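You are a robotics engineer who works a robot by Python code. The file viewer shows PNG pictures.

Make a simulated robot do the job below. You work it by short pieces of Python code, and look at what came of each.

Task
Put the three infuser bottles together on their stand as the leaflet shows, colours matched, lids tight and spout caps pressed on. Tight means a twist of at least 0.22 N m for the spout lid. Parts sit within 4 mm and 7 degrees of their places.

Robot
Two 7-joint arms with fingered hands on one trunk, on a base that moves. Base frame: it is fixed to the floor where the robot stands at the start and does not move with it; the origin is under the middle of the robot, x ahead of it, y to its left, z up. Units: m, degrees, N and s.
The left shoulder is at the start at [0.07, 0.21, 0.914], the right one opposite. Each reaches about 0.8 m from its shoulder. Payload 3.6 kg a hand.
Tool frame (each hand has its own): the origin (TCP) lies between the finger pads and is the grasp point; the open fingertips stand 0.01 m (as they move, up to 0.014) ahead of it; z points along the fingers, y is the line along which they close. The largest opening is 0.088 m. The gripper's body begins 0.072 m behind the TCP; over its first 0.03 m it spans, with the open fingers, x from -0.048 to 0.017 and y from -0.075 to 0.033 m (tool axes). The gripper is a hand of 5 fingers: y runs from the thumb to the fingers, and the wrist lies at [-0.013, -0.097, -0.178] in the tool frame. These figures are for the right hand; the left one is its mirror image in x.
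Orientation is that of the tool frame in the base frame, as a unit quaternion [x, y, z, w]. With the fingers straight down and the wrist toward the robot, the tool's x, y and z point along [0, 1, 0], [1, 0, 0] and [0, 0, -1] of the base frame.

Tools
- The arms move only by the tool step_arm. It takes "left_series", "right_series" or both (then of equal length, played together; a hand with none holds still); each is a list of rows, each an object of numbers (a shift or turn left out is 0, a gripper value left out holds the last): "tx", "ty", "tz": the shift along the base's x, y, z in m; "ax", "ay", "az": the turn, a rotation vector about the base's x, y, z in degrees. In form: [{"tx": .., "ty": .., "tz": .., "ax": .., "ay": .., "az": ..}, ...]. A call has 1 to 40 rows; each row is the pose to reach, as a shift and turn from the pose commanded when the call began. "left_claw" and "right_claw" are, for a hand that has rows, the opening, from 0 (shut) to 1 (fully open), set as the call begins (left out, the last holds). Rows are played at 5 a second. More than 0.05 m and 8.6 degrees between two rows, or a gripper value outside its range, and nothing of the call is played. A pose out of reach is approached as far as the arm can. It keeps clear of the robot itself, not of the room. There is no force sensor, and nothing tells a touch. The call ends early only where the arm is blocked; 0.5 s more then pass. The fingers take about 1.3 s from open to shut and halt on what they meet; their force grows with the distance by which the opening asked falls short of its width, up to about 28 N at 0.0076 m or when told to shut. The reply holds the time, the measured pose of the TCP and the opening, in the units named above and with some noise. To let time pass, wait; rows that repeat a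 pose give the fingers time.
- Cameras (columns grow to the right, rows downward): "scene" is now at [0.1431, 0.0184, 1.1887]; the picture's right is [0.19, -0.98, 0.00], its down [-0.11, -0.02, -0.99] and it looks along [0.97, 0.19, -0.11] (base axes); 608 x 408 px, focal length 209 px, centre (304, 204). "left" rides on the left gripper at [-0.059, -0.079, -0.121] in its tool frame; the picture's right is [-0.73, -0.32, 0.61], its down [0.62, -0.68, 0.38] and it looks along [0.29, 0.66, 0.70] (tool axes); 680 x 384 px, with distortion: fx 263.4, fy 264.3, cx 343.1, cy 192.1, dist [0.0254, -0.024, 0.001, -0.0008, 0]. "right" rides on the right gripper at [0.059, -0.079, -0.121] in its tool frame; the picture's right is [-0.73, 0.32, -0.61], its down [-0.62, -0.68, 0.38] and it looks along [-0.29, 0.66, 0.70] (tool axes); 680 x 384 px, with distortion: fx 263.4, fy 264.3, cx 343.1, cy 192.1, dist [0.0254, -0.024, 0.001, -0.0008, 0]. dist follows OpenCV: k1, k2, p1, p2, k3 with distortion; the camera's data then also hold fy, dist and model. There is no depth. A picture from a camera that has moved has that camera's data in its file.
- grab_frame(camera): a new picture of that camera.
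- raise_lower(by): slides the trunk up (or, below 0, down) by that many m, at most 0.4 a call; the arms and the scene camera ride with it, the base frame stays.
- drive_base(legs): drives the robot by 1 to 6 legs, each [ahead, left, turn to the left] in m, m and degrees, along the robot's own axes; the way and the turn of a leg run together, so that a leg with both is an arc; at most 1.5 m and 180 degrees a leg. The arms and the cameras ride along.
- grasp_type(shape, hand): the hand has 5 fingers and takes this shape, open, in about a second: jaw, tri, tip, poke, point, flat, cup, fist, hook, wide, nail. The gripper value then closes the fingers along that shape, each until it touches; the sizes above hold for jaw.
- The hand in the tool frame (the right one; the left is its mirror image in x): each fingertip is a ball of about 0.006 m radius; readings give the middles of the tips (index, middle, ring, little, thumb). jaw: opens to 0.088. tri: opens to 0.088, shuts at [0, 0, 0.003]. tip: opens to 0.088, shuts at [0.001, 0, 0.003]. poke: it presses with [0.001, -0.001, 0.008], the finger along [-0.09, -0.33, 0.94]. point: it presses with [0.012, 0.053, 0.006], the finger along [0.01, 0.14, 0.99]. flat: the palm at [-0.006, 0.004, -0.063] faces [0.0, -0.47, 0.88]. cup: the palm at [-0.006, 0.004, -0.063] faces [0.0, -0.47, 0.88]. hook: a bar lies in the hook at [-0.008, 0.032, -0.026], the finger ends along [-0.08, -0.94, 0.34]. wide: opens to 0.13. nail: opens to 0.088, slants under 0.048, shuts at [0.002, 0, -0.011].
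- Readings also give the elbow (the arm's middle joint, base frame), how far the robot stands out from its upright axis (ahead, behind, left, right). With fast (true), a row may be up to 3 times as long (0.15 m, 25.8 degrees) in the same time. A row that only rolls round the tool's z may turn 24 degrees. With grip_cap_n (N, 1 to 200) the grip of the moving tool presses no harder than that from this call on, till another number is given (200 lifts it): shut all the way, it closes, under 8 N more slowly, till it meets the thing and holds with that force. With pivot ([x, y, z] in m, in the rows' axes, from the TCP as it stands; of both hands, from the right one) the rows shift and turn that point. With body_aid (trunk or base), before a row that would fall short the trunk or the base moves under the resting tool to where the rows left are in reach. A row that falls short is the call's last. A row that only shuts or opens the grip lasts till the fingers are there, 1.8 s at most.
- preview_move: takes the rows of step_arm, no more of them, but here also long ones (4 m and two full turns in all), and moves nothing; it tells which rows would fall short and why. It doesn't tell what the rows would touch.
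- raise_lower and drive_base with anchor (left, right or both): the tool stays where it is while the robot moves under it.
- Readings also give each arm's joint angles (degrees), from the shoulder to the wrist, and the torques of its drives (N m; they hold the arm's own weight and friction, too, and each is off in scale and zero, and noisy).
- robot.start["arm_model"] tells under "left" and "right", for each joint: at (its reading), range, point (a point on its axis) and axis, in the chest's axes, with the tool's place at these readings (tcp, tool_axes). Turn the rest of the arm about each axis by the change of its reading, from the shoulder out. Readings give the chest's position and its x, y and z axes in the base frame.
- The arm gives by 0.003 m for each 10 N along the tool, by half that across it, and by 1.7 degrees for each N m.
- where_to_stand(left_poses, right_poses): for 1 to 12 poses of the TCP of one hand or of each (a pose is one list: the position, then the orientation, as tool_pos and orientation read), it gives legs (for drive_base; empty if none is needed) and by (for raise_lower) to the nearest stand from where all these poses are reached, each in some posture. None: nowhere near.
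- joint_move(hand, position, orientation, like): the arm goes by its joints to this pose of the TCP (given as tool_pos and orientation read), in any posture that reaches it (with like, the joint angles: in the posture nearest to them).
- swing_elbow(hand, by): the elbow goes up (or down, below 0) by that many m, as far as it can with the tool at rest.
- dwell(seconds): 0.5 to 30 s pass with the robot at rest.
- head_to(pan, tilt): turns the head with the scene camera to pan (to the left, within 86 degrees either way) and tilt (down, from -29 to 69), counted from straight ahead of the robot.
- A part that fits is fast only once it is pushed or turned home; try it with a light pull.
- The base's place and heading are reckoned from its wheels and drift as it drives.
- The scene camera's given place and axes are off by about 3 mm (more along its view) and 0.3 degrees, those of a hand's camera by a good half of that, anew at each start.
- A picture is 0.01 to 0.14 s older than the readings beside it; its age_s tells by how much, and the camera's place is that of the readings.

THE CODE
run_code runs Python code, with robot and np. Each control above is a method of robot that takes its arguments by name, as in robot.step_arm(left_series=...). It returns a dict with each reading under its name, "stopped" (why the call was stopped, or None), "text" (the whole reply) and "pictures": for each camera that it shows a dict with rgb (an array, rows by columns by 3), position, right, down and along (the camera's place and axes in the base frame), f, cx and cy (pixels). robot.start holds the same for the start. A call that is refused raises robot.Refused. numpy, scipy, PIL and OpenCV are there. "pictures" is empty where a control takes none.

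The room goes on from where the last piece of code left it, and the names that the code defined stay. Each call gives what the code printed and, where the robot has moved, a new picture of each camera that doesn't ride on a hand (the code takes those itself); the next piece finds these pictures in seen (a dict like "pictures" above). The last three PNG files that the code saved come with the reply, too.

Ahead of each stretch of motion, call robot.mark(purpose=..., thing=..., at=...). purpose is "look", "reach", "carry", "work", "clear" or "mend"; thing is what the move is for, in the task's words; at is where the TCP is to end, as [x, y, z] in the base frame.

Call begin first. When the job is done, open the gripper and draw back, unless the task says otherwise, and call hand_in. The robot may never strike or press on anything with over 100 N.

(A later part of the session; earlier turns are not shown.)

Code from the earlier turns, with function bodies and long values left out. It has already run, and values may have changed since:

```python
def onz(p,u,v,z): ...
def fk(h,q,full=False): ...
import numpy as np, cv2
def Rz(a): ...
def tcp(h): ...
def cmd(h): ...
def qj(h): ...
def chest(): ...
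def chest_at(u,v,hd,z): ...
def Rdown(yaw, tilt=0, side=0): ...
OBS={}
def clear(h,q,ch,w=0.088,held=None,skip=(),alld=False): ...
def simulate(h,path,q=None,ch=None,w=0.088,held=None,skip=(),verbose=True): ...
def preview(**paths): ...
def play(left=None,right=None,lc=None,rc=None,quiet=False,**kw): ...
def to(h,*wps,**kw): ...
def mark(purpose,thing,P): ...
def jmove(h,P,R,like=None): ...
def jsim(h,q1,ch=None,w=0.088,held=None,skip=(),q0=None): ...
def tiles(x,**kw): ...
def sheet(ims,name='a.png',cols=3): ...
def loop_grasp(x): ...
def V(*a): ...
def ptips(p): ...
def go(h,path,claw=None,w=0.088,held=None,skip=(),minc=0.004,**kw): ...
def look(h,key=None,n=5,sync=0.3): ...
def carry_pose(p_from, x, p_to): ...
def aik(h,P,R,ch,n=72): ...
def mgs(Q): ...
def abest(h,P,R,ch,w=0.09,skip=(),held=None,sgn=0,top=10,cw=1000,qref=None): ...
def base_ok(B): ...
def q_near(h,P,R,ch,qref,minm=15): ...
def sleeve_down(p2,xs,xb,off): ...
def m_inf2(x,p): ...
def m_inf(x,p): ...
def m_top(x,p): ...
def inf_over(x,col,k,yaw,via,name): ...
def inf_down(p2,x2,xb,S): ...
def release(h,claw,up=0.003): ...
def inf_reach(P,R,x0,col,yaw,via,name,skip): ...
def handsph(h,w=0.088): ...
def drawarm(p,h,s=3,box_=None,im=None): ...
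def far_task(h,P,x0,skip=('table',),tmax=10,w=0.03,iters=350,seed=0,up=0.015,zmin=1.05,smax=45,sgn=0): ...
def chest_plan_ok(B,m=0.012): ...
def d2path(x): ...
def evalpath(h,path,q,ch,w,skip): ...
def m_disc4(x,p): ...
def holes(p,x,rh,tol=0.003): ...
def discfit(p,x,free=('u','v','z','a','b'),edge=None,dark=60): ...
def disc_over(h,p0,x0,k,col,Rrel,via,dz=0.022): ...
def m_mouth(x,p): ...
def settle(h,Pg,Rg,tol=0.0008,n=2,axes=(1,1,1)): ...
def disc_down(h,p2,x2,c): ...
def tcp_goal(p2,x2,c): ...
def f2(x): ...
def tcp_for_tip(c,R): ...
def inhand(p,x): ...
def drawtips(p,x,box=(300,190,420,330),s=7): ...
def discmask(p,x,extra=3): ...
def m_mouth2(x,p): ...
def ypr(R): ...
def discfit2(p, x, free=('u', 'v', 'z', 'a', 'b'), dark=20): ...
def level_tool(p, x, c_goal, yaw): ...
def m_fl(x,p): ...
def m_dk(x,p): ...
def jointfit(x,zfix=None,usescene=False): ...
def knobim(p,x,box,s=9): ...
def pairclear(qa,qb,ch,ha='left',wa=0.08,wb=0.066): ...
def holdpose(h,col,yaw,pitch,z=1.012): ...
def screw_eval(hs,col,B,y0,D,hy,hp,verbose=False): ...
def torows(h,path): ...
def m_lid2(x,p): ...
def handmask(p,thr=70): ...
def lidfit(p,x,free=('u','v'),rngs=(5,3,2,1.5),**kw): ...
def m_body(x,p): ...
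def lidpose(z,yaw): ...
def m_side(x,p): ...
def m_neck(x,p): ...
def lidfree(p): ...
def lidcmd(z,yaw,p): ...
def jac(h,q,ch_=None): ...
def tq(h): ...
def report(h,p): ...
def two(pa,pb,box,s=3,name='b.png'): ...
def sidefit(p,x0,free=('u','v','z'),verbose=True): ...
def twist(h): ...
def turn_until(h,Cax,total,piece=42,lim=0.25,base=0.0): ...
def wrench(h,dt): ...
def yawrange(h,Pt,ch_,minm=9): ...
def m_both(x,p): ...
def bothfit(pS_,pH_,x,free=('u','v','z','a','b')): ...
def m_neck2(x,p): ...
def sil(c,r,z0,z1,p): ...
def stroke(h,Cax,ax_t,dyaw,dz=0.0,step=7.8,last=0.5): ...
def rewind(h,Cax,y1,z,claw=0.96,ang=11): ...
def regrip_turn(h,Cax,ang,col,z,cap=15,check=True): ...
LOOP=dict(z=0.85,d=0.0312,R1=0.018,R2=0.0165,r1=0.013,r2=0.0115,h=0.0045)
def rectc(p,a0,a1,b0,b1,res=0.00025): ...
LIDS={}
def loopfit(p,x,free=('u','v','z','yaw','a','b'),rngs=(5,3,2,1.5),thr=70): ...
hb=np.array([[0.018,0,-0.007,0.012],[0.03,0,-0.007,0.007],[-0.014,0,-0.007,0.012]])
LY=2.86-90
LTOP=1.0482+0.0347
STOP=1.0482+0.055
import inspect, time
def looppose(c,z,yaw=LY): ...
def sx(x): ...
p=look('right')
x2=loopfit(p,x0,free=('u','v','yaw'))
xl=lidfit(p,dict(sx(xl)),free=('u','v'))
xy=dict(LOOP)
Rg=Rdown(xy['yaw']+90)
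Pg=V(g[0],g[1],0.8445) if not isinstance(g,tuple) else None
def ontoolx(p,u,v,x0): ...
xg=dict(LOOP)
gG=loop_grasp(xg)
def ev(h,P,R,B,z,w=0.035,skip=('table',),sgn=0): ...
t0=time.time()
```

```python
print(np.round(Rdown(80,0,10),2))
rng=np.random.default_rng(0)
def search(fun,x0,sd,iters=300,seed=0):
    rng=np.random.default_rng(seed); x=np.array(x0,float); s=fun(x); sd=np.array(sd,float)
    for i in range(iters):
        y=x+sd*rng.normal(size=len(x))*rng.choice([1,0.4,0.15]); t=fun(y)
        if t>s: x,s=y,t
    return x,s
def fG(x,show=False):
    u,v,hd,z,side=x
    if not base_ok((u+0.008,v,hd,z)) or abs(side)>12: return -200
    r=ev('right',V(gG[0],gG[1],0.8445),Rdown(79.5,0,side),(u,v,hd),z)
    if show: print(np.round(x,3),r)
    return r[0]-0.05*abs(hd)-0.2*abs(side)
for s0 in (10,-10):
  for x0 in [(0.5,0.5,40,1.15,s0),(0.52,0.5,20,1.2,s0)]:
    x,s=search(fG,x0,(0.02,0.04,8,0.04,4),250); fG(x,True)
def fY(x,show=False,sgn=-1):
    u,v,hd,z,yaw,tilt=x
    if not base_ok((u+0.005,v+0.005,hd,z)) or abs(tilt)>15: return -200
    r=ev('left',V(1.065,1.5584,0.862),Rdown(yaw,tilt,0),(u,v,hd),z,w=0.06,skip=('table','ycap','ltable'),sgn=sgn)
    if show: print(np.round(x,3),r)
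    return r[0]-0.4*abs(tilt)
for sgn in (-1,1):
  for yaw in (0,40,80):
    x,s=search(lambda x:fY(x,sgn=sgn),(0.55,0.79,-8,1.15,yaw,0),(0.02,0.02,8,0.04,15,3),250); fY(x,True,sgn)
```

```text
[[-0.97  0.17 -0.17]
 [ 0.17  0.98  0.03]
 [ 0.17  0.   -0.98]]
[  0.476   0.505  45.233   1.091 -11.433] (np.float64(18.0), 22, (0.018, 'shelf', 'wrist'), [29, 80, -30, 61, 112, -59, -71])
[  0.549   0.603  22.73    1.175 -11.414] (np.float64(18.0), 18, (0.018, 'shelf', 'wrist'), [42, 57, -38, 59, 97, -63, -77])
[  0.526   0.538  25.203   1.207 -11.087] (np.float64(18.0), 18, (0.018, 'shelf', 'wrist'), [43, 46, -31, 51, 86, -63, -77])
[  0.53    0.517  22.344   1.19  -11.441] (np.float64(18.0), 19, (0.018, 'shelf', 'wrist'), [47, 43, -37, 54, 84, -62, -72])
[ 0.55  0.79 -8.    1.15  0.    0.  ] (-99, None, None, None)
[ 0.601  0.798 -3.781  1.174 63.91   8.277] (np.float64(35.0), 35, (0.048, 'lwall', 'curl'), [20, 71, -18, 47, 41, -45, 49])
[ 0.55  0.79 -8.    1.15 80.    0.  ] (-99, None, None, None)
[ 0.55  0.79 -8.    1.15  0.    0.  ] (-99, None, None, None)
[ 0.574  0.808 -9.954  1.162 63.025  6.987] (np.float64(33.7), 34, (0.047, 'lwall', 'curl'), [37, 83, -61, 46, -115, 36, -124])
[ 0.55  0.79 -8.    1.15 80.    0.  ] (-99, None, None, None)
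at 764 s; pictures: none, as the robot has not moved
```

```python
for B in [(0.38,0.7,0),(0.38,0.8,0),(0.45,0.8,-8),(0.56,0.8,-8),(0.45,0.8,15),(0.45,0.8,-30),(0.3,0.8,0)]:
    out=[]
    for yaw in range(-160,61,20):
        r=ev('left',V(0.8225,0.8185,1.10),Rdown(yaw),B,1.39,w=0.04,skip=('rspout','rbot'))
        if r[0]>5: out.append((yaw,int(r[0]),r[3]))
    print(B,base_ok(B+(1.39,)))
    for o in out: print('   ',o)
```

```text
(0.38, 0.7, 0) True
    (-160, 8, [105, 22, -136, 83, 148, -72, -128])
    (-140, 16, [102, 30, -130, 88, -35, 64, 69])
    (-120, 24, [98, 40, -123, 95, -43, 55, 90])
    (-100, 34, [92, 48, -113, 103, 121, -46, -64])
    (-80, 35, [87, 54, -107, 112, 100, -39, -32])
    (-60, 34, [79, 57, -99, 119, 72, -40, 7])
    (-40, 28, [92, 54, -116, 125, 47, -42, 51])
    (-20, 24, [95, 49, -120, 129, 35, -56, 82])
    (0, 14, [106, 36, -132, 130, 37, -65, 113])
    (20, 8, [110, 25, -136, 127, 49, -73, 134])
    (40, 7, [113, 14, -138, 122, 65, -74, 151])
    (60, 6, [114, 8, -139, 115, 81, -75, 161])
(0.38, 0.8, 0) True
    (-160, 10, [103, 6, -135, 75, -24, 70, 56])
    (-140, 20, [99, 17, -125, 83, -33, 61, 77])
    (-120, 28, [95, 26, -118, 91, -44, 50, 100])
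    (-100, 35, [90, 33, -110, 100, 115, -42, -49])
    (-80, 35, [90, 36, -111, 109, 90, -33, -11])
    (-60, 35, [80, 39, -100, 116, 60, -45, 26])
    (-40, 30, [93, 34, -116, 121, 42, -48, 69])
    (-20, 21, [99, 25, -123, 122, 39, -60, 99])
    (0, 15, [108, 13, -130, 121, 48, -66, 124])
    (20, 11, [114, 0, -136, 116, 64, -66, 143])
    (40, 11, [115, -6, -135, 109, -100, 70, -28])
    (60, 8, [115, -11, -137, 101, -83, 72, -21])
(0.45, 0.8, -8) True
    (-160, 21, [101, 28, -125, 103, 137, -60, -103])
    (-140, 28, [96, 37, -119, 109, 127, -52, -83])
    (-120, 34, [88, 46, -110, 116, 111, -46, -56])
    (-100, 30, [69, 52, -89, 124, 86, -50, -26])
    (-80, 23, [60, 54, -81, 131, 64, -53, 4])
    (-60, 17, [58, 53, -82, 137, 44, -60, 35])
    (-40, 13, [84, 47, -112, 140, 30, -64, 78])
    (-20, 10, [108, 25, -136, 141, 31, -69, 124])
    (0, 7, [115, 9, -139, 138, -135, 72, -31])
    (20, 7, [119, -2, -139, 133, -116, 70, -15])
    (40, 8, [118, -4, -136, 127, -100, 72, -8])
    (60, 9, [120, -8, -138, 119, -82, 69, -2])
(0.56, 0.8, -8) True
    (-160, 27, [93, 34, -117, 126, 116, -54, -77])
    (-140, 22, [90, 42, -115, 132, -75, 46, 124])
    (-120, 16, [50, 50, -75, 138, 80, -65, -32])
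    (60, 8, [121, -19, -129, 131, -78, 68, 19])
(0.45, 0.8, 15) True
    (-160, 13, [104, -9, -131, 78, -23, 68, 57])
    (-140, 22, [99, 1, -123, 85, -33, 58, 79])
    (-120, 31, [93, 11, -114, 94, -50, 49, 106])
    (-100, 35, [91, 17, -112, 103, 113, -39, -45])
    (-80, 35, [84, 22, -105, 111, 82, -40, -6])
    (-60, 35, [83, 23, -105, 118, 57, -44, 33])
    (-40, 30, [95, 16, -117, 122, 40, -49, 75])
    (-20, 22, [104, 5, -124, 124, 39, -58, 107])
    (0, 17, [112, -7, -128, 122, 49, -63, 131])
    (20, 11, [116, -16, -128, 117, 65, -66, 146])
    (40, 7, [114, -20, -126, 110, -101, 74, -26])
(0.45, 0.8, -30) False
    (-160, 18, [103, 64, -129, 122, 122, -59, -92])
    (-140, 26, [89, 75, -112, 127, -68, 55, 108])
    (-120, 21, [68, 82, -92, 133, -80, 48, 130])
    (-100, 14, [-13, 66, -5, 139, 77, -63, -27])
(0.3, 0.8, 0) True
    (-140, 6, [98, 2, -141, 52, -10, 74, 59])
    (-120, 20, [96, 14, -125, 65, -27, 60, 83])
    (-100, 33, [91, 24, -113, 77, -47, 48, 112])
    (-80, 35, [81, 31, -98, 88, 101, -44, -31])
    (-60, 35, [85, 33, -104, 97, 78, -38, 9])
    (-40, 35, [88, 31, -109, 103, 56, -43, 49])
    (-20, 29, [95, 25, -117, 105, 47, -52, 82])
    (0, 20, [103, 15, -127, 104, 52, -59, 108])
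    (20, 15, [107, 6, -131, 100, 64, -65, 125])
    (40, 11, [109, -3, -135, 92, -100, 69, -43])
    (60, 6, [110, -11, -140, 82, -82, 72, -36])
at 764 s; pictures: none, as the robot has not moved
```

```python
Pc,Rc=cmd('right')
path=to('right',(Pc+V(0,0,0.03),Rc),(Pc+V(-0.002,-0.02,0.055),Rc),rnd=0.015)
mark('clear','orange loop',path[-1][0])
r=go('right',path,w=0.032,skip=('tspout','tbot'))
p=look('right')
x0=dict(sx(x2))
xl=lidfit(p,dict(sx(xl)),free=('u','v'))
xr=lidfit(p,dict(sx(LIDS['red'])),free=('u','v'))
xp=lidfit(p,dict(sx(LIDS['purple'])),free=('u','v'))
x2=loopfit(p,x0,free=('u','v','yaw'))
x3=loopfit(p,x2,free=('u','v','yaw','a','b'))
ims=[]
for xx in (xl,x2):
    t=tiles(xx,size=600); ims+= t if isinstance(t,list) else [t]
sheet(ims,cols=2)
```

```text
right n 2 ikerr 0.0000 jmargin (13, 6, 0) clear [(0.055, 'pspout', 'curl', 0), (0.057, 'pbot', 'curl', 0), (0.071, 'CHEST', 'upper', 0), (0.092, 'HEAD', 'upper', 0)] q [105.0, 5.0, -119.0, 112.0, 54.0, -68.0, 114.0]
right at [0.8311 0.6642 1.1346] err mm [ 1.9  0.1 -2. ] deg [-0.  -0.1  0.1] w 0.0317 q [104.0, 6.0, -118.0, 112.0, 54.0, -69.0, 113.0]
{'u': 0.8288, 'v': 0.7026} sd [0.0, 0.0] n [407] med px 0.22
{'u': 0.8246, 'v': 0.8188} sd [0.0, 0.0] n [516] med px 0.16
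{'u': 0.8357, 'v': 0.5877} sd [0.0001, 0.0001] n [159] med px 0.16
{'u': 0.8294, 'v': 0.7026, 'yaw': -83.396} sd [0.0001, 0.0001, 0.2185] n [267] med px 0.31
{'u': 0.8294, 'v': 0.7026, 'yaw': -83.9626, 'a': -1.2696, 'b': -0.2012} sd [0.0001, 0.0001, 0.2811, 0.4614, 0.7673] n [270] med px 0.24
at 765 s; pictures: scene, a.png
```

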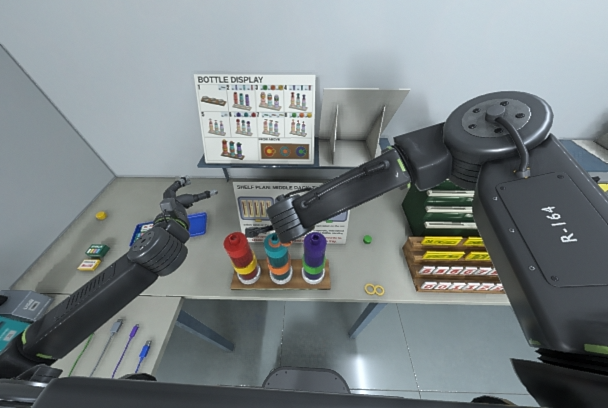

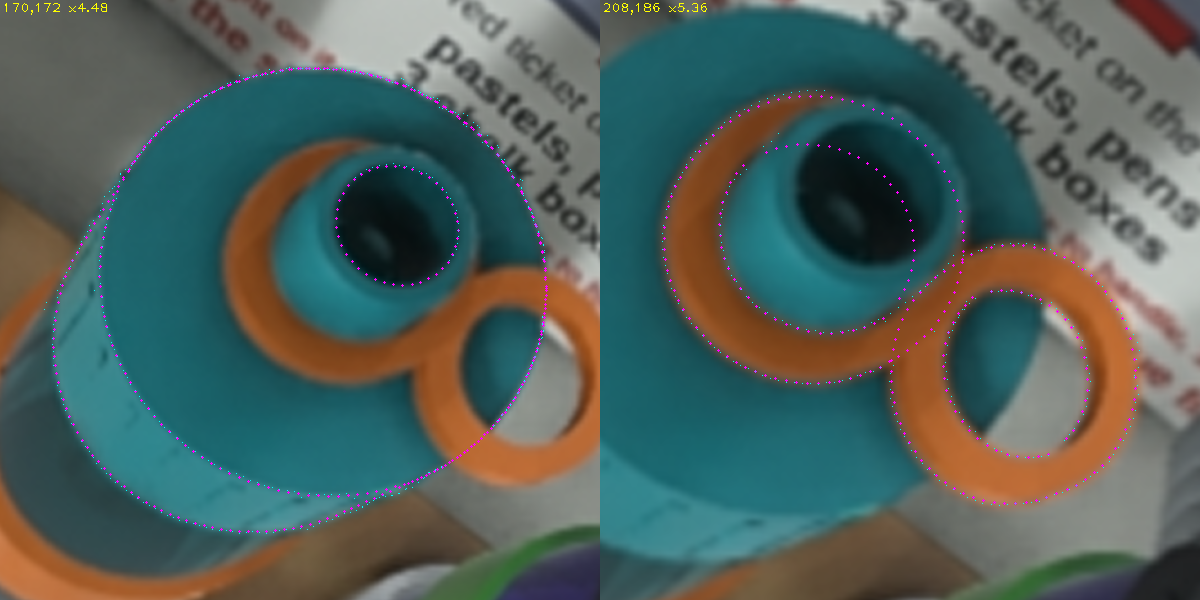

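```python
LOOPS={'teal':sx(x2)}
Pc,Rc=cmd('right')
Ph=V(Pg[0],Pg[1],0.885)
path=to('right',(V(0.822,0.50,1.135),Rdown(2)),(V(0.795,0.39,1.02),Rdown(-3)),(Ph,Rg),rnd=0.06)
simulate('right',path,w=0.035)
print(preview(right=path)['text'][:100])
```

```text
right n 13 ikerr 0.0000 jmargin (9, 3, 7) clear [(0.038, 'pspout', 'tip', 1), (0.056, 'pbot', 'tip', 1), (0.058, 'table', 'curl', 12), (0.061, 'tspout', 'tip', 0)] q [67.0, 46.0, -132.0, 106.0, -1.0, -55.0, 122.0]
preview: every row is in reach
right fingertips at the last pose, as now bent (base frame): [[0.845, -0.309, 0.895], [0.822, -0.296, 0.925], [0.81, -0.303, 0.931], [0.802, -0.308, 0.937], [0.816, -0.275, 0.896]]
every row is in reach
right fingertips at the last pose, as now bent (base frame): [[0.845, -0.309,
at 765 s; pictures: scene
```

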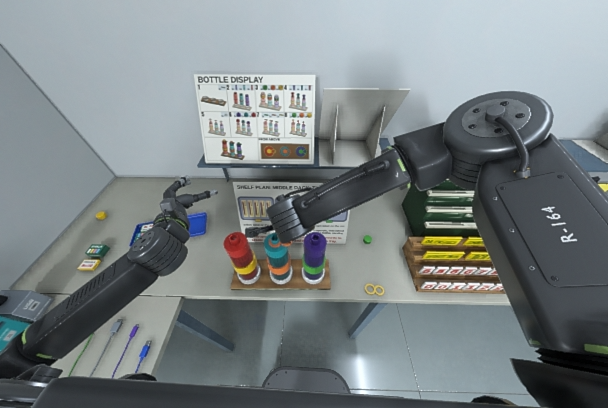

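```python
mark('reach','yellow loop',Pg)
r=play(right=path,rc=0.40)
p=look('right')
xY=loopfit(p,xy,free=('u','v','yaw'),rngs=(8,5,3,2,1.5))
xY2=loopfit(p,xY,free=('u','v','yaw','R1','R2'))
print(np.round(ptips(p)[[0,4]],4))
t=tiles(xY,size=700,pad=40); sheet(t,cols=1)
```

```text
right at [0.7865 0.3728 0.884 ] err mm [-3.   1.8 -1. ] deg [0.2 0.1 0.2] w 0.0348 q [61.0, 49.0, -123.0, 106.0, -2.0, -55.0, 116.0]
{'u': 0.7912, 'v': 0.3863, 'yaw': -95.1925} sd [0.0001, 0.0001, 0.2049] n [226] med px 0.17
{'u': 0.7912, 'v': 0.3863, 'yaw': -95.3291, 'R1': 0.0181, 'R2': 0.0167} sd [0.0001, 0.0001, 0.1838, 0.0001, 0.0001] n [231] med px 0.10
[[0.811  0.3714 0.8948]
 [0.7619 0.3753 0.8962]]
at 768 s; pictures: scene, a.png
```

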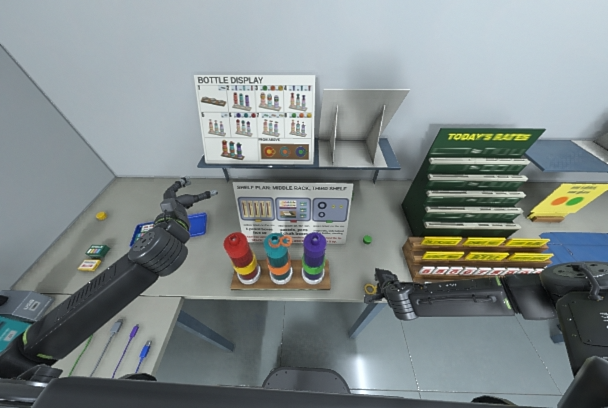

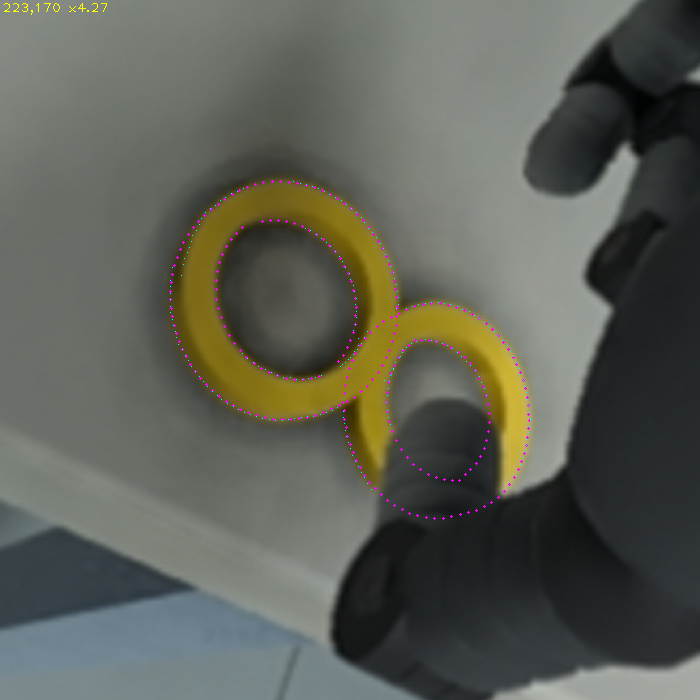

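```python
g=loop_grasp(xY); Rg=Rdown(xY['yaw']+90)
Pg=V(g[0],g[1],0.8445)
tq0=tq('right')
path=[(Pg+V(0.001,-0.0005,0.024),Rg),(Pg+V(0.001,-0.0005,0.012),Rg),(Pg+V(0.001,-0.0005,0.006),Rg)]
r=play(right=path)
e=tcp('right')[0]-(Pg+V(0,0,0.006)); print('err',e)
p=look('right'); xY=loopfit(p,xY,free=('u','v','yaw')); g=loop_grasp(xY)
print(g[:2]-p['tool'][0][:2], np.round(ptips(p)[[0,4]],4))
t=tiles(xY,size=700,pad=40); sheet(t,cols=1)
```

```text
right at [0.7902 0.3691 0.8506] err mm [-0.5 -0.   0.1] deg [ 0.1 -0.3  0.2] w 0.0348 q [56.0, 46.0, -122.0, 98.0, -5.0, -52.0, 118.0]
err [ 0.00052562 -0.00050553  0.0001    ]
{'u': 0.793, 'v': 0.3863, 'yaw': -94.4072} sd [0.0001, 0.0001, 0.3018] n [96] med px 0.25
[-0.00019843  0.00021884] [[0.8161 0.3682 0.8619]
 [0.7669 0.3721 0.8629]]
at 769 s; pictures: scene, a.png
```

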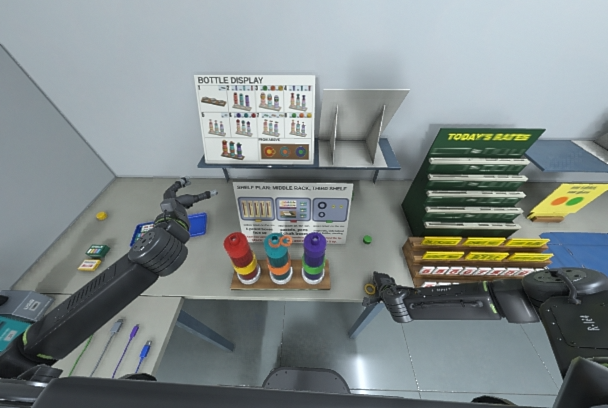

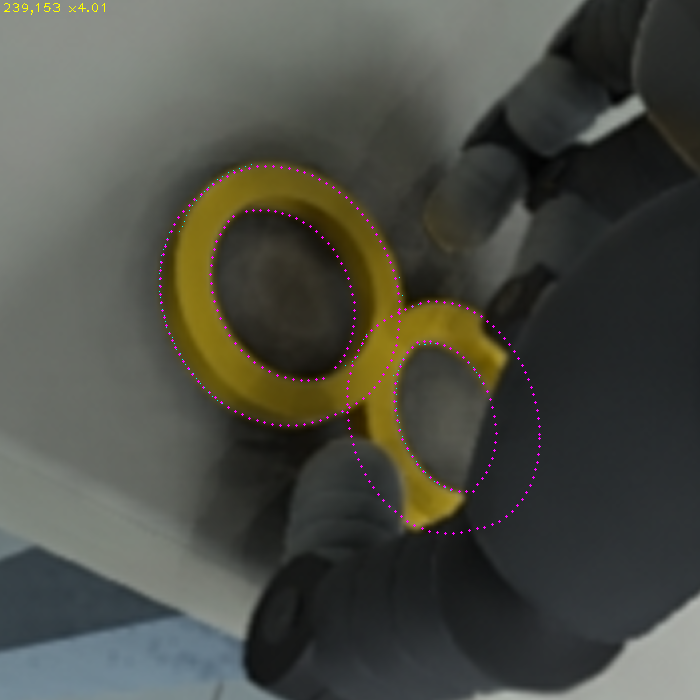

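```python
Pc,Rc=cmd('right')
Pd=V(Pc[0],Pc[1],0.8445)
r=play(right=[(Pd,Rc)])
r=play(right=[(Pd,Rc)],rc=0.0,grip_cap_n=5)
mark('carry','yellow loop',V(0.824,0.80,1.08))
r=play(right=[(Pd+V(0,0,0.008*i),Rc) for i in (1,2,3)])
p=look('right')
x0=dict(sx(xY)); x0['z']=p['tool'][0][2]+0.005
xH=loopfit(p,x0); pH=p
print(inhand(p,xH))
t=tiles(xH,size=700,pad=40); sheet(t,cols=1)
```

```text
right at [0.7917 0.3687 0.8446] err mm [ 0.6 -0.5  0.1] deg [ 0.1 -0.3  0. ] w 0.0353 q [56.0, 45.0, -123.0, 97.0, -5.0, -52.0, 120.0]
right at [0.7918 0.3688 0.8444] err mm [ 0.7 -0.4 -0.1] deg [ 0.1 -0.3  0. ] w 0.0232 q [56.0, 45.0, -123.0, 96.0, -5.0, -52.0, 120.0]
right at [0.7887 0.3678 0.867 ] err mm [-2.4 -1.4 -1.5] deg [ 0.1 -0.2  0. ] w 0.0181 q [59.0, 48.0, -123.0, 102.0, -3.0, -53.0, 117.0]
{'u': 0.7917, 'v': 0.3869, 'z': 0.8726, 'yaw': -95.4793, 'a': -0.7936, 'b': -0.7028} sd [0.0003, 0.0002, 0.0004, 0.4617, 0.5959, 0.508] n [144] med px 0.12
(array([18. , -0.9, -4.2]), array([ 0.014, -0.01 , -1.   ]))
at 771 s; pictures: scene, a.png
```

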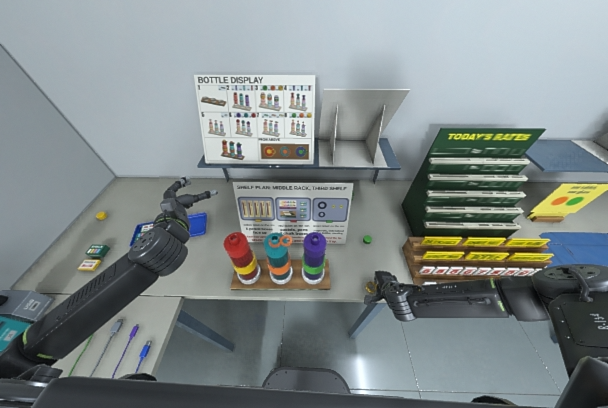

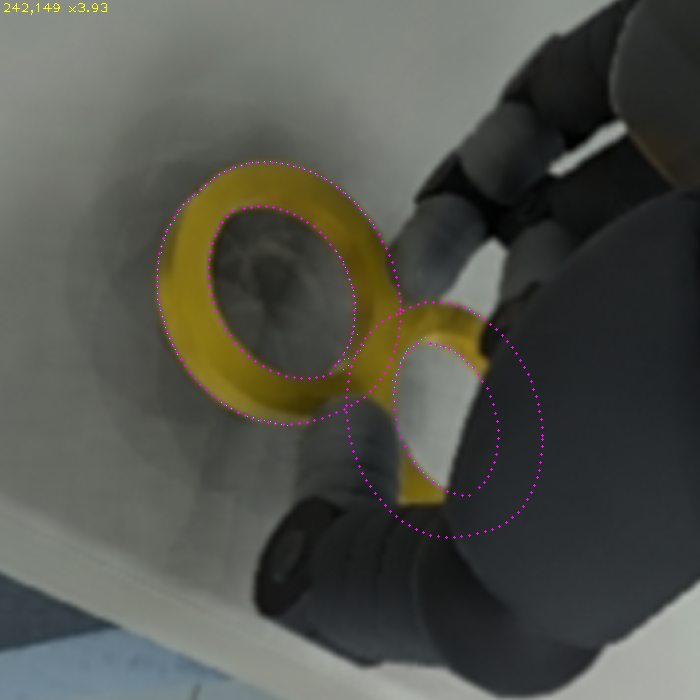

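```python
ch=chest(); qL=qj('left'); print(qL)
cands=[]
for (a,l,dz) in [(0.30,0.46,-0.14),(0.34,0.48,-0.14),(0.36,0.44,-0.16),(0.30,0.50,-0.18)]:
  for yaw in (-40,-20,0,20,40):
    for tilt in (0,20):
        P=V(ch[0][0]+a,ch[0][1]+l,ch[0][2]+dz); R=Rdown(yaw,tilt)
        Q=aik('left',P,R,ch); 
        if Q is None or len(Q)==0: continue
        Q=np.array(Q); m=mgs(Q)
        ok=(Q[:,5]<-15)&(m>18)
        if not ok.any(): continue
        Qk=Q[ok]; d=np.abs(Qk-qL).max(1)+0.3*np.abs(Qk-qL)[:,:4].sum(1); i=np.argmin(d)
        cands.append((d[i],(a,l,dz,yaw,tilt),Qk[i],m[ok][i]))
cands.sort(key=lambda t:t[0])
for c in cands[:10]:
    print(round(c[0]),c[1],np.round(c[2]),round(c[3]), jsim('left',c[2],w=0.08))
```

```text
[ -5.9  55.4 -11.6 136.1 162.5  60.3 -28.3]
jsim dev 0.071 zmin 1.226 [(0.124, 'rspout', 'palm', np.float64(0.0)), (0.132, 'rbot', 'palm', np.float64(0.0)), (0.157, 'CHEST', 'upper', np.float64(0.0)), (0.176, 'board', 'tip', np.float64(0.0))]
121 (0.36, 0.44, -0.16, 0, 0) [ 21. 132. -47. 129. 100. -17.  18.] 20 None
jsim dev 0.049 zmin 1.236 [(0.124, 'rspout', 'palm', np.float64(0.0)), (0.132, 'rbot', 'palm', np.float64(0.0)), (0.157, 'CHEST', 'upper', np.float64(0.0)), (0.176, 'board', 'tip', np.float64(0.0))]
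133 (0.34, 0.48, -0.14, 0, 0) [ 30. 133. -54. 123. 122. -22.  -9.] 19 None
jsim dev 0.042 zmin 1.226 [(0.114, 'rspout', 'tip', np.float64(0.58)), (0.128, 'rbot', 'tip', np.float64(0.62)), (0.157, 'CHEST', 'upper', np.float64(0.0)), (0.168, 'tspout', 'tip', np.float64(0.42))]
134 (0.36, 0.44, -0.16, -20, 0) [ 28. 125. -50. 121. 133. -27. -34.] 25 None
jsim dev 0.036 zmin 1.205 [(0.102, 'rspout', 'tip', np.float64(0.54)), (0.115, 'rbot', 'tip', np.float64(0.58)), (0.156, 'CHEST', 'upper', np.float64(1.0)), (0.161, 'tspout', 'tip', np.float64(0.33))]
135 (0.3, 0.5, -0.18, 0, 0) [ 36. 133. -68. 124. 125. -18. -21.] 19 None
jsim dev 0.131 zmin 1.219 [(0.124, 'rspout', 'palm', np.float64(0.0)), (0.132, 'rbot', 'palm', np.float64(0.0)), (0.157, 'CHEST', 'upper', np.float64(0.0)), (0.175, 'tspout', 'tip', np.float64(0.58))]
137 (0.36, 0.44, -0.16, 20, 0) [ 26. 127. -45. 134.  68. -35.  65.] 20 None
jsim dev 0.102 zmin 1.236 [(0.124, 'rspout', 'palm', np.float64(0.0)), (0.132, 'rbot', 'palm', np.float64(0.0)), (0.157, 'CHEST', 'upper', np.float64(0.0)), (0.176, 'board', 'tip', np.float64(0.0))]
138 (0.34, 0.48, -0.14, 20, 0) [ 32. 133. -52. 130.  83. -29.  46.] 19 None
jsim dev 0.093 zmin 1.206 [(0.123, 'rspout', 'tip', np.float64(0.62)), (0.132, 'rbot', 'palm', np.float64(0.0)), (0.156, 'CHEST', 'upper', np.float64(1.0)), (0.169, 'tspout', 'tip', np.float64(0.5))]
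143 (0.3, 0.5, -0.18, 20, 0) [ 39. 133. -67. 131.  74. -24.  45.] 19 None
jsim dev 0.108 zmin 1.236 [(0.124, 'rspout', 'palm', np.float64(0.0)), (0.132, 'rbot', 'palm', np.float64(0.0)), (0.157, 'CHEST', 'upper', np.float64(0.0)), (0.176, 'board', 'tip', np.float64(0.0))]
149 (0.34, 0.48, -0.14, 0, 20) [ 71. 130. -83. 130.  95. -19.  -0.] 22 None
jsim dev 0.034 zmin 1.235 [(0.117, 'rspout', 'tip', np.float64(0.5)), (0.131, 'rbot', 'tip', np.float64(0.54)), (0.157, 'CHEST', 'upper', np.float64(0.0)), (0.17, 'tspout', 'tip', np.float64(0.33))]
149 (0.34, 0.48, -0.14, -20, 0) [ 35. 127. -56. 116. 140. -35. -44.] 19 None
jsim dev 0.135 zmin 1.224 [(0.124, 'rspout', 'palm', np.float64(0.0)), (0.132, 'rbot', 'palm', np.float64(0.0)), (0.157, 'CHEST', 'upper', np.float64(0.0)), (0.176, 'board', 'tip', np.float64(0.0))]
151 (0.34, 0.48, -0.14, 40, 0) [ 30. 130. -46. 133.  69. -46.  78.] 21 None
at 771 s; pictures: none, as the robot has not moved
```

```python
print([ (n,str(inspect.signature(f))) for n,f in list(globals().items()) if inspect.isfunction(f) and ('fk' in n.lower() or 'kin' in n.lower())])
stands=[(0.38,0.6,0,1.39),(0.526,0.538,25,1.2),(0.55,0.5,0,1.1),(0.55,0.5,15,1.1),(0.58,0.8,-5,1.17),(0.38,0.52,0,1.39)]
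qpick=np.array([20,71,-18,47,41,-45,49.])
cands=[]
for (a,l,dz) in [(0.30,0.46,-0.14),(0.36,0.46,-0.14),(0.36,0.50,-0.12),(0.30,0.52,-0.14),(0.40,0.46,-0.10)]:
  for yaw in (0,20,40,60):
    for tilt in (20,40,60):
      for side in (-20,0,20):
        P=V(ch[0][0]+a,ch[0][1]+l,ch[0][2]+dz); R=Rdown(yaw,tilt,side)
        Q=aik('left',P,R,ch); 
        if Q is None or len(Q)==0: continue
        Q=np.array(Q); m=mgs(Q)
        ok=(Q[:,5]<-15)&(m>18)
        if not ok.any(): continue
        Qk=Q[ok]; W=np.array([1,1,1,1,.4,.4,.4]); d=(np.abs(Qk-qL)*W).sum(1)+(np.abs(Qk-qpick)*W).sum(1); i=np.argmin(d)
        cands.append((d[i],(a,l,dz,yaw,tilt,side),Qk[i],m[ok][i],P,R))
cands.sort(key=lambda t:t[0])
for c in cands[:10]:
    print(round(c[0]),c[1],np.round(c[2]),round(c[3]),[clear('left',c[2],chest_at(*s),0.08) for s in stands[1:5]]); jsim('left',c[2],w=0.08)
```

```text
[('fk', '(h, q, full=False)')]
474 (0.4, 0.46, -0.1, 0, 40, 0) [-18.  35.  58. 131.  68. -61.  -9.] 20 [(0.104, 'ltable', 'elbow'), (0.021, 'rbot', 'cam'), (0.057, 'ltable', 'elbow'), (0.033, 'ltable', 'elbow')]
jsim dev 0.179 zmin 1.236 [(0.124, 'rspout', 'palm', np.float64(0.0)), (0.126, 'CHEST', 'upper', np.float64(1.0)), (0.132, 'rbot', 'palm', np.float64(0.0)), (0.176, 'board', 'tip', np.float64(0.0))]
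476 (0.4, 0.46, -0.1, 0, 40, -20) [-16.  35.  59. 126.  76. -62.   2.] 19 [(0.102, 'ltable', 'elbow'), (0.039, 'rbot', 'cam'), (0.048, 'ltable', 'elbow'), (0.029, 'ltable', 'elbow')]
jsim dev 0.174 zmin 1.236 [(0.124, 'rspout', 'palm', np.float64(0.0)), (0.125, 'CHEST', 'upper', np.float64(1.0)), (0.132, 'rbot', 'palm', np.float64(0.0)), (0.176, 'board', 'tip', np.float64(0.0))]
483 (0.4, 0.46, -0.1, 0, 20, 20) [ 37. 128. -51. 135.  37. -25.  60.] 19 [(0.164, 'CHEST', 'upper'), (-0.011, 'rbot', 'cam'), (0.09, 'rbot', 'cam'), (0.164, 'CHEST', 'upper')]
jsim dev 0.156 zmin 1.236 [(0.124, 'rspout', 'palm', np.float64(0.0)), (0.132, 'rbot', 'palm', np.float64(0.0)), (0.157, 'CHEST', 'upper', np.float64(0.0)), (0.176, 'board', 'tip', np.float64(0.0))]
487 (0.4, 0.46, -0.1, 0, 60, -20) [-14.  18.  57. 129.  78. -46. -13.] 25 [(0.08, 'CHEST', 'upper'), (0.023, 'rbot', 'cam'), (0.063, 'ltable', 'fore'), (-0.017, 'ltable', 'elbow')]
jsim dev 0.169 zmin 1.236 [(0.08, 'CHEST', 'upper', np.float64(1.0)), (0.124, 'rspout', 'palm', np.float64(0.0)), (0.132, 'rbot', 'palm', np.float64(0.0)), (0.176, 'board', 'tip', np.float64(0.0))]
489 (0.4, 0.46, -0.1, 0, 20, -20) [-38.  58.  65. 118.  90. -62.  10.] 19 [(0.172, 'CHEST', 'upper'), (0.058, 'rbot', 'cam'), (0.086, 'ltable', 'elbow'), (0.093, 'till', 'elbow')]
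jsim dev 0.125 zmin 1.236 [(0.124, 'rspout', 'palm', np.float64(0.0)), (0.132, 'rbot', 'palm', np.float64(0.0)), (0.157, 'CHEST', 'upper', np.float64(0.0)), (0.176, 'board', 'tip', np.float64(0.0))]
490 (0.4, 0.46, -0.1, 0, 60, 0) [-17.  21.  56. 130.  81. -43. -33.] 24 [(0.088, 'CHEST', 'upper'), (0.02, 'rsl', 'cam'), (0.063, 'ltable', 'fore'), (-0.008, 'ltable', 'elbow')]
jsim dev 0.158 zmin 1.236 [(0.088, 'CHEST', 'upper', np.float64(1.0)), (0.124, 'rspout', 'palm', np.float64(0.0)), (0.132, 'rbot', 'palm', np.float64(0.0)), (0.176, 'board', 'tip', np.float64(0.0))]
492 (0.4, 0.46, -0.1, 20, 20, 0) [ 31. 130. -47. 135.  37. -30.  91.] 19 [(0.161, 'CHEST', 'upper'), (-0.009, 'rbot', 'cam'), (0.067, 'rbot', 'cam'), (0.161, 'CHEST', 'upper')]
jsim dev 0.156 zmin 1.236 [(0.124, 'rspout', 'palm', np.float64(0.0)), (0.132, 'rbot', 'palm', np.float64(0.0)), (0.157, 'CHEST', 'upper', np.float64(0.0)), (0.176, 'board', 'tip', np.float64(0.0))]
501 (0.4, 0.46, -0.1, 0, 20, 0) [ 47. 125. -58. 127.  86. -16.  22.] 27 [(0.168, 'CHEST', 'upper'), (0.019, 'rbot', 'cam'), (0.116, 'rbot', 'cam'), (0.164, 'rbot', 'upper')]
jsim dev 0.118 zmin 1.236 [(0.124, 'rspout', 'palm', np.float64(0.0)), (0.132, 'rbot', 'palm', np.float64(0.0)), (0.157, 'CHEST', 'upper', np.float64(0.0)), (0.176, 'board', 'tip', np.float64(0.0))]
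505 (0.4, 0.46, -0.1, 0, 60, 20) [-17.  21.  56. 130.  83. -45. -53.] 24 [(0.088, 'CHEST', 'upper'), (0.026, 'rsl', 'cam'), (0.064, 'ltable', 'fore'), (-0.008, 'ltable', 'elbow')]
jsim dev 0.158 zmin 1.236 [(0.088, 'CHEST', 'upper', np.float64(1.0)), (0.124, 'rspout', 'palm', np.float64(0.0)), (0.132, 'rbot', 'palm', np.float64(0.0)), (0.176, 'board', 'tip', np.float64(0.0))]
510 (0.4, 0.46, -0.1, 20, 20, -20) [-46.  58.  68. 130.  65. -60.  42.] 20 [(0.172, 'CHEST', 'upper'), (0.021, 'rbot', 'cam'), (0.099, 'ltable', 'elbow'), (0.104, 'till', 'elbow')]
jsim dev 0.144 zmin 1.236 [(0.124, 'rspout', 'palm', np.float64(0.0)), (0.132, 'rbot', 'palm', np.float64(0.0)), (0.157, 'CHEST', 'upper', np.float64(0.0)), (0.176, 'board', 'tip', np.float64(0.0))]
at 771 s; pictures: none, as the robot has not moved
```

```python
def fO(x,show=False,sgn=0,pen=0):
    u,v,hd,z,yaw,tilt,side=x
    if not base_ok((u+0.008,v,hd,z)) or abs(tilt)>12 or abs(side)>12: return -200
    r=ev('right',V(1.1454,0.5522,0.860),Rdown(yaw,tilt,side),(u,v,hd),z,w=0.055,skip=('table','ocap','foot'),sgn=-1)
    if show: print(np.round(x,3),r)
    return r[0]-0.5*np.hypot(tilt,side)-pen*np.hypot(np.hypot(u-0.526,v-0.538)*100,(hd-25)/3)
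for x0 in [(0.526,0.538,25,1.15,100,0,0),(0.53,0.5,10,1.12,100,0,0),(0.48,0.45,20,1.2,110,0,0)]:
    x,s=search(fO,x0,(0.02,0.04,8,0.04,10,3,3),350); fO(x,True)
x,s=search(lambda x:fO(np.r_[0.526,0.538,25,x]),(1.15,100,0,0),(0.04,10,3,3),250); fO(np.r_[0.526,0.538,25,x],True)
print(fk('left',qL))
```

```text
[ 0.511  0.674 17.517  1.135 87.091 10.933 -4.657] (np.float64(25.0), 25, (0.025, 'shelf', 'wrist'), [68, 60, -79, 73, 128, -56, -78])
[ 0.529  0.623  7.245  1.095 89.3   11.927 -7.8  ] (np.float64(28.0), 28, (0.028, 'board', 'cam'), [79, 43, -87, 73, 127, -53, -73])
[ 0.427  0.413 35.568  1.008 81.542 11.7    2.398] (np.float64(26.0), 26, (0.026, 'board', 'cam'), [93, 49, -95, 56, 130, -55, -50])
[ 0.526  0.538 25.     1.103 83.162 11.6    0.069] (np.float64(26.0), 37, (0.026, 'board', 'cam'), [73, 61, -83, 87, 118, -44, -50])
(array([ 0.50361364,  0.2910933 , -0.15671068]), array([[-0.18856354,  0.42117368,  0.88716206],
       [ 0.08837588,  0.90697969, -0.41179794],
       [-0.97807643,  0.00075365, -0.2082449 ]]))
at 771 s; pictures: none, as the robot has not moved
```

```python
stands=[(0.38,0.6,0,1.39),(0.38,0.68,0,1.39),(0.526,0.538,25,1.2),(0.526,0.538,25,1.1),(0.45,0.57,12,1.2),(0.58,0.8,-5,1.2)]
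W=np.array([1,1,1,1,.4,.4,.4])
def fL(q,show=False):
    m=mgs(q[None])[0]
    if q[5]>-20: return -1e4+(-20-q[5])
    cl=[clear('left',q,chest_at(*s),0.08) for s in stands]
    c=min(x[0] for x in cl)
    P,R=fk('left',q)
    s=-(np.sqrt((((q-qL)*W)**2).sum())+np.sqrt((((q-qpick)*W)**2).sum()))-4000*max(0,0.09-c)-10*max(0,22-m)-2000*max(0,0.48-P[1])
    if show: print(np.round(q),round(m),cl,np.round(P,3),np.round(R[:,2],2),ypr(R))
    return s
best=None
for sd,q0 in enumerate([(0,75,0,100,70,-40,20),(-20,70,30,100,80,-50,10),(20,100,-30,100,70,-30,30)]):
    q,s=search(fL,q0,[10]*7,500,sd); fL(q,True); print(s); jsim('left',q,w=0.08)
    if best is None or s>best[0]: best=(s,q)
```

```text
[ 16.  77.  -7.  76.  93. -38.  24.] 43 [(0.187, 'CHEST', 'upper'), (0.187, 'CHEST', 'upper'), (0.099, 'till', 'curl'), (0.097, 'box2', 'tip'), (0.163, 'till', 'wrist'), (0.09, 'wall', 'tip')] [ 0.562  0.566 -0.144] [ 0.48 -0.42 -0.77] [ 25.4  14.8 -37.1]
-125.1360302361964
jsim dev 0.089 zmin 1.236 [(0.124, 'rspout', 'palm', np.float64(0.0)), (0.132, 'rbot', 'palm', np.float64(0.0)), (0.157, 'CHEST', 'upper', np.float64(0.0)), (0.176, 'board', 'tip', np.float64(0.0))]
[ 12.  77. -11.  84. 120. -25. -13.] 36 [(0.187, 'CHEST', 'upper'), (0.187, 'CHEST', 'upper'), (0.177, 'till', 'palm'), (0.093, 'table', 'tip'), (0.166, 'traybox', 'tip'), (0.09, 'wall', 'tip')] [ 0.57   0.483 -0.159] [ 0.49 -0.45 -0.75] [ -2.7  30.5 -29.7]
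-127.28787127695107
jsim dev 0.061 zmin 1.233 [(0.124, 'rspout', 'palm', np.float64(0.0)), (0.132, 'rbot', 'palm', np.float64(0.0)), (0.157, 'CHEST', 'upper', np.float64(0.0)), (0.167, 'board', 'tip', np.float64(0.54))]
[ 12.  76.  -9.  87. 100. -29.  -2.] 51 [(0.186, 'CHEST', 'upper'), (0.186, 'CHEST', 'upper'), (0.178, 'traybox', 'tip'), (0.09, 'table', 'tip'), (0.164, 'traybox', 'tip'), (0.09, 'wall', 'tip')] [ 0.57   0.481 -0.163] [ 0.45 -0.35 -0.82] [ -1.3  27.2 -22.2]
-124.75127853572135
jsim dev 0.077 zmin 1.229 [(0.124, 'rspout', 'palm', np.float64(0.0)), (0.132, 'rbot', 'palm', np.float64(0.0)), (0.157, 'CHEST', 'upper', np.float64(0.0)), (0.174, 'board', 'tip', np.float64(0.67))]
at 771 s; pictures: none, as the robot has not moved
```

```python
q=best[1]; P,R=fk('left',q)
P=V(0.55,0.49,-0.135)
ch=chest(); Pw=ch[0]+ch[1]@P; Rw=ch[1]@R
qn=q_near('left',Pw,Rw,ch,q); print(qn, Pw)
qn=np.array(qn[0] if isinstance(qn,tuple) else qn)
fL(qn,True); jsim('left',qn,w=0.08)
mark('clear','left hand away from the red bottle',Pw)
r=jmove('left',Pw,Rw,like=[float(a) for a in qn])
print(qj('left'),tcp('left')[0],tcp('right')[0])
```

```text
[ -1.42906534  76.54466117   9.45715235  89.93151216  99.4221283  -34.45827369  -0.66860097] [0.93405514 1.0884529  1.25762438]
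[ -1.  77.   9.  90.  99. -34.  -1.] 47 [(0.188, 'CHEST', 'upper'), (0.188, 'CHEST', 'upper'), (0.18, 'till', 'palm'), (0.107, 'ltable', 'tip'), (0.188, 'CHEST', 'upper'), (0.093, 'till', 'elbow')] [ 0.549  0.491 -0.134] [ 0.45 -0.35 -0.82] [ -1.4  27.2 -22.2]
jsim dev 0.077 zmin 1.236 [(0.124, 'rspout', 'palm', np.float64(0.0)), (0.132, 'rbot', 'palm', np.float64(0.0)), (0.157, 'CHEST', 'upper', np.float64(0.0)), (0.176, 'board', 'tip', np.float64(0.0))]
left at [0.9344 1.0896 1.2572] q [-2.0, 75.0, 12.0, 91.0, 97.0, -36.0, 0.0]
[ -2.2  75.1  11.8  90.7  97.1 -35.9   0.5] [0.934357   1.08958048 1.2572    ] [0.78886731 0.36818636 0.867     ]
at 774 s; pictures: scene
```

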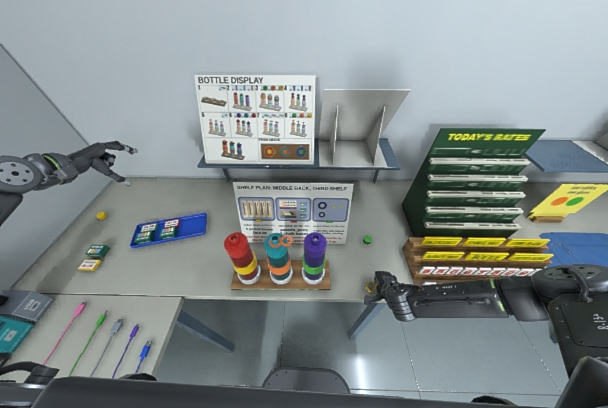

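```python
p=look('right'); xH=loopfit(p,carry_pose(pH['tool'],xH,p['tool'])); pH=p; print(inhand(p,xH))
xH=sx(xH)
C=np.array([0.8235,0.8187])
P1,R1=looppose(C,STOP+0.008); P2,R2=looppose(C,LTOP+0.004)
P0,R0=cmd('right')
path=to('right',(V(0.797,0.40,1.0),R0),(V(0.815,0.49,1.135),R1),(V(0.825,0.76,1.135),R1),(P1,R1),rnd=0.05)
simulate('right',path+[(P2,R2)],w=0.02,held=hb,skip=('rspout','rbot'))
print(preview(right=path+[(P2,R2)])['text'][:400])
```

```text
{'u': 0.7919, 'v': 0.3872, 'z': 0.8727, 'yaw': -95.5032, 'a': -0.9872, 'b': -0.7115} sd [0.0003, 0.0002, 0.0004, 0.4593, 0.5886, 0.5227] n [143] med px 0.14
(array([18. , -1. , -4.2]), array([ 0.017, -0.01 , -1.   ]))
right n 18 ikerr 0.0000 jmargin (3, 2, 17) clear [(0.026, 'pspout', 'held', 10), (0.026, 'tspout', 'held', 12), (0.033, 'tbot', 'curl', 17), (0.044, 'CHEST', 'upper', 16)] q [92.0, -20.0, -118.0, 79.0, 59.0, -69.0, 110.0]
preview: every row is in reach
right fingertips at the last pose, as now bent (base frame): [[1.166, -0.017, 1.092], [1.147, -0.014, 1.13], [1.136, -0.023, 1.135], [1.13, -0.031, 1.139], [1.142, 0.003, 1.093]]
every row is in reach
right fingertips at the last pose, as now bent (base frame): [[1.166, -0.017, 1.092], [1.147, -0.014, 1.13], [1.136, -0.023, 1.135], [1.13, -0.031, 1.139], [1.142, 0.003, 1.093]]
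at 774 s; pictures: scene
```

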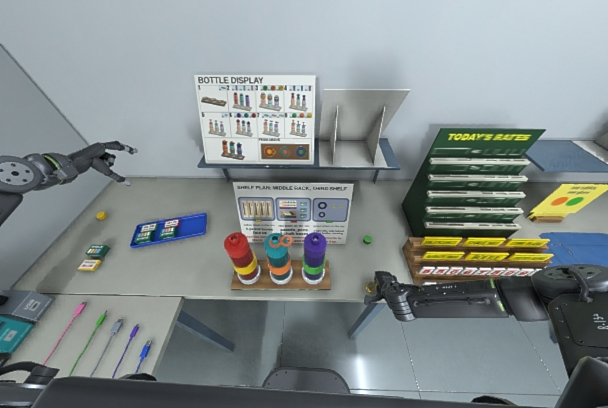

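```python
mark('carry','yellow loop',P2)
r=play(right=path)
def ringcheck(col,show=True,ref=None):
    p=look('right')
    x=carry_pose(pH['tool'],xH,p['tool'])
    x2=loopfit(p,x,free=('u','v','yaw'))
    xl=lidfit(p,dict(sx(LIDS[col])),free=('u','v'))
    if ref: lidfit(p,dict(sx(LIDS[ref])),free=('u','v'))
    print('loop z',round(x['z'],4),'lid-loop mm',np.round([1000*(xl['u']-x2['u']),1000*(xl['v']-x2['v'])],1),'yaw err',round(x2['yaw']-LY,1),'tips z',np.round(ptips(p)[[0,4],2]-0.006,4),'tool-cmd',np.round(1000*(p['tool'][0]-cmd('right')[0]),1))
    if show:
        ims=[]
        for xx in (xl,x2):
            t=tiles(xx,size=600); ims+= t if isinstance(t,list) else [t]
        sheet(ims,cols=2)
    return p,x2,xl
p,x2,xl=ringcheck('red',ref='teal')
```

```text
right at [0.8231 0.8026 1.1069] err mm [-2.3  1.7  0.2] deg [-0.   0.1  0. ] w 0.0173 q [85.0, -15.0, -105.0, 82.0, 50.0, -80.0, 103.0]
{'u': 0.8223, 'v': 0.8216, 'yaw': -87.5605} sd [0.0001, 0.0001, 0.3182] n [146] med px 0.41
{'u': 0.8236, 'v': 0.8187} sd [0.0, 0.0] n [271] med px 0.28
{'u': 0.8274, 'v': 0.7022} sd [0.0001, 0.0001] n [187] med px 0.33
loop z 1.1108 lid-loop mm [ 1.3 -2.9] yaw err -0.4 tips z [1.1117 1.1115] tool-cmd [-0.7  1.7 -0.3]
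at 778 s; pictures: scene, a.png
```

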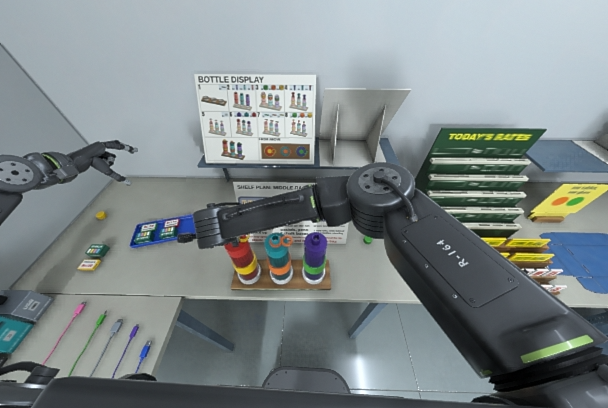

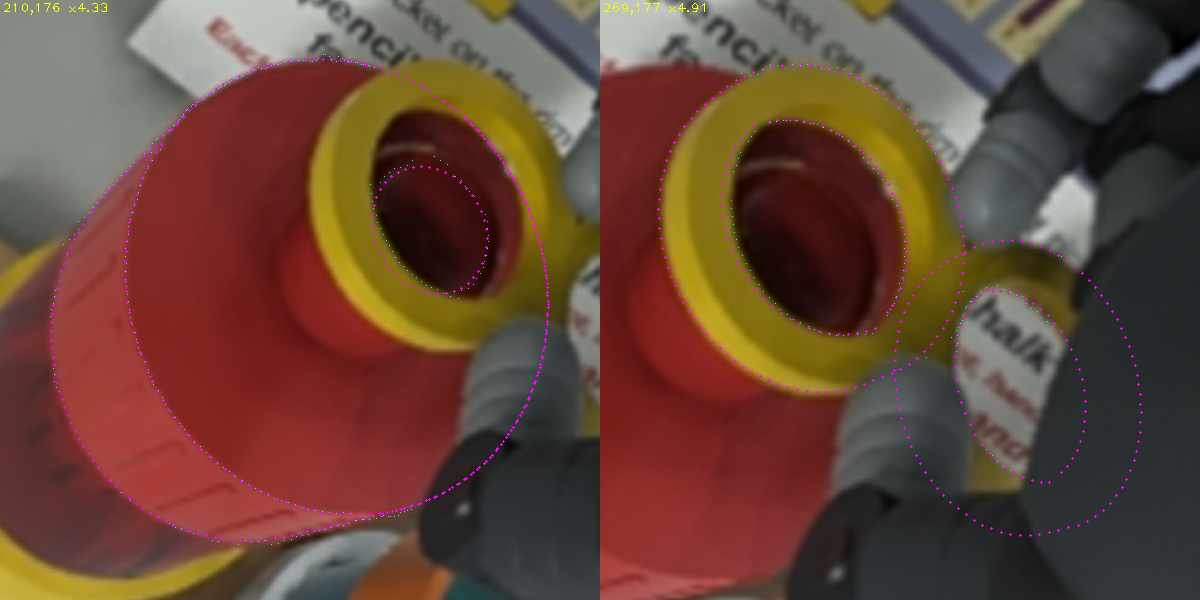

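```python
Pc,Rc=cmd('right')
d=V(0.0011,-0.0024,0)
r=play(right=[(Pc+d+V(0,0,-0.003),Rz(0.4)@Rc),(Pc+d+V(0,0,-0.0058),Rz(0.4)@Rc)])
p,x2,xl=ringcheck('red',ref='teal')
```

```text
right at [0.8242 0.7987 1.1011] err mm [-2.  -0.4  0.3] deg [-0.1  0.1  0. ] w 0.0173 q [84.0, -14.0, -105.0, 83.0, 49.0, -81.0, 102.0]
{'u': 0.8237, 'v': 0.8158, 'yaw': -87.0995} sd [0.0001, 0.0001, 0.3026] n [135] med px 0.28
{'u': 0.8248, 'v': 0.8169} sd [0.0, 0.0] n [293] med px 0.36
{'u': 0.8288, 'v': 0.6988} sd [0.0001, 0.0001] n [188] med px 0.63
loop z 1.1064 lid-loop mm [1.1 1.1] yaw err 0.0 tips z [1.1073 1.1071] tool-cmd [-0.2 -1.2  0.8]
at 780 s; pictures: scene, a.png
```

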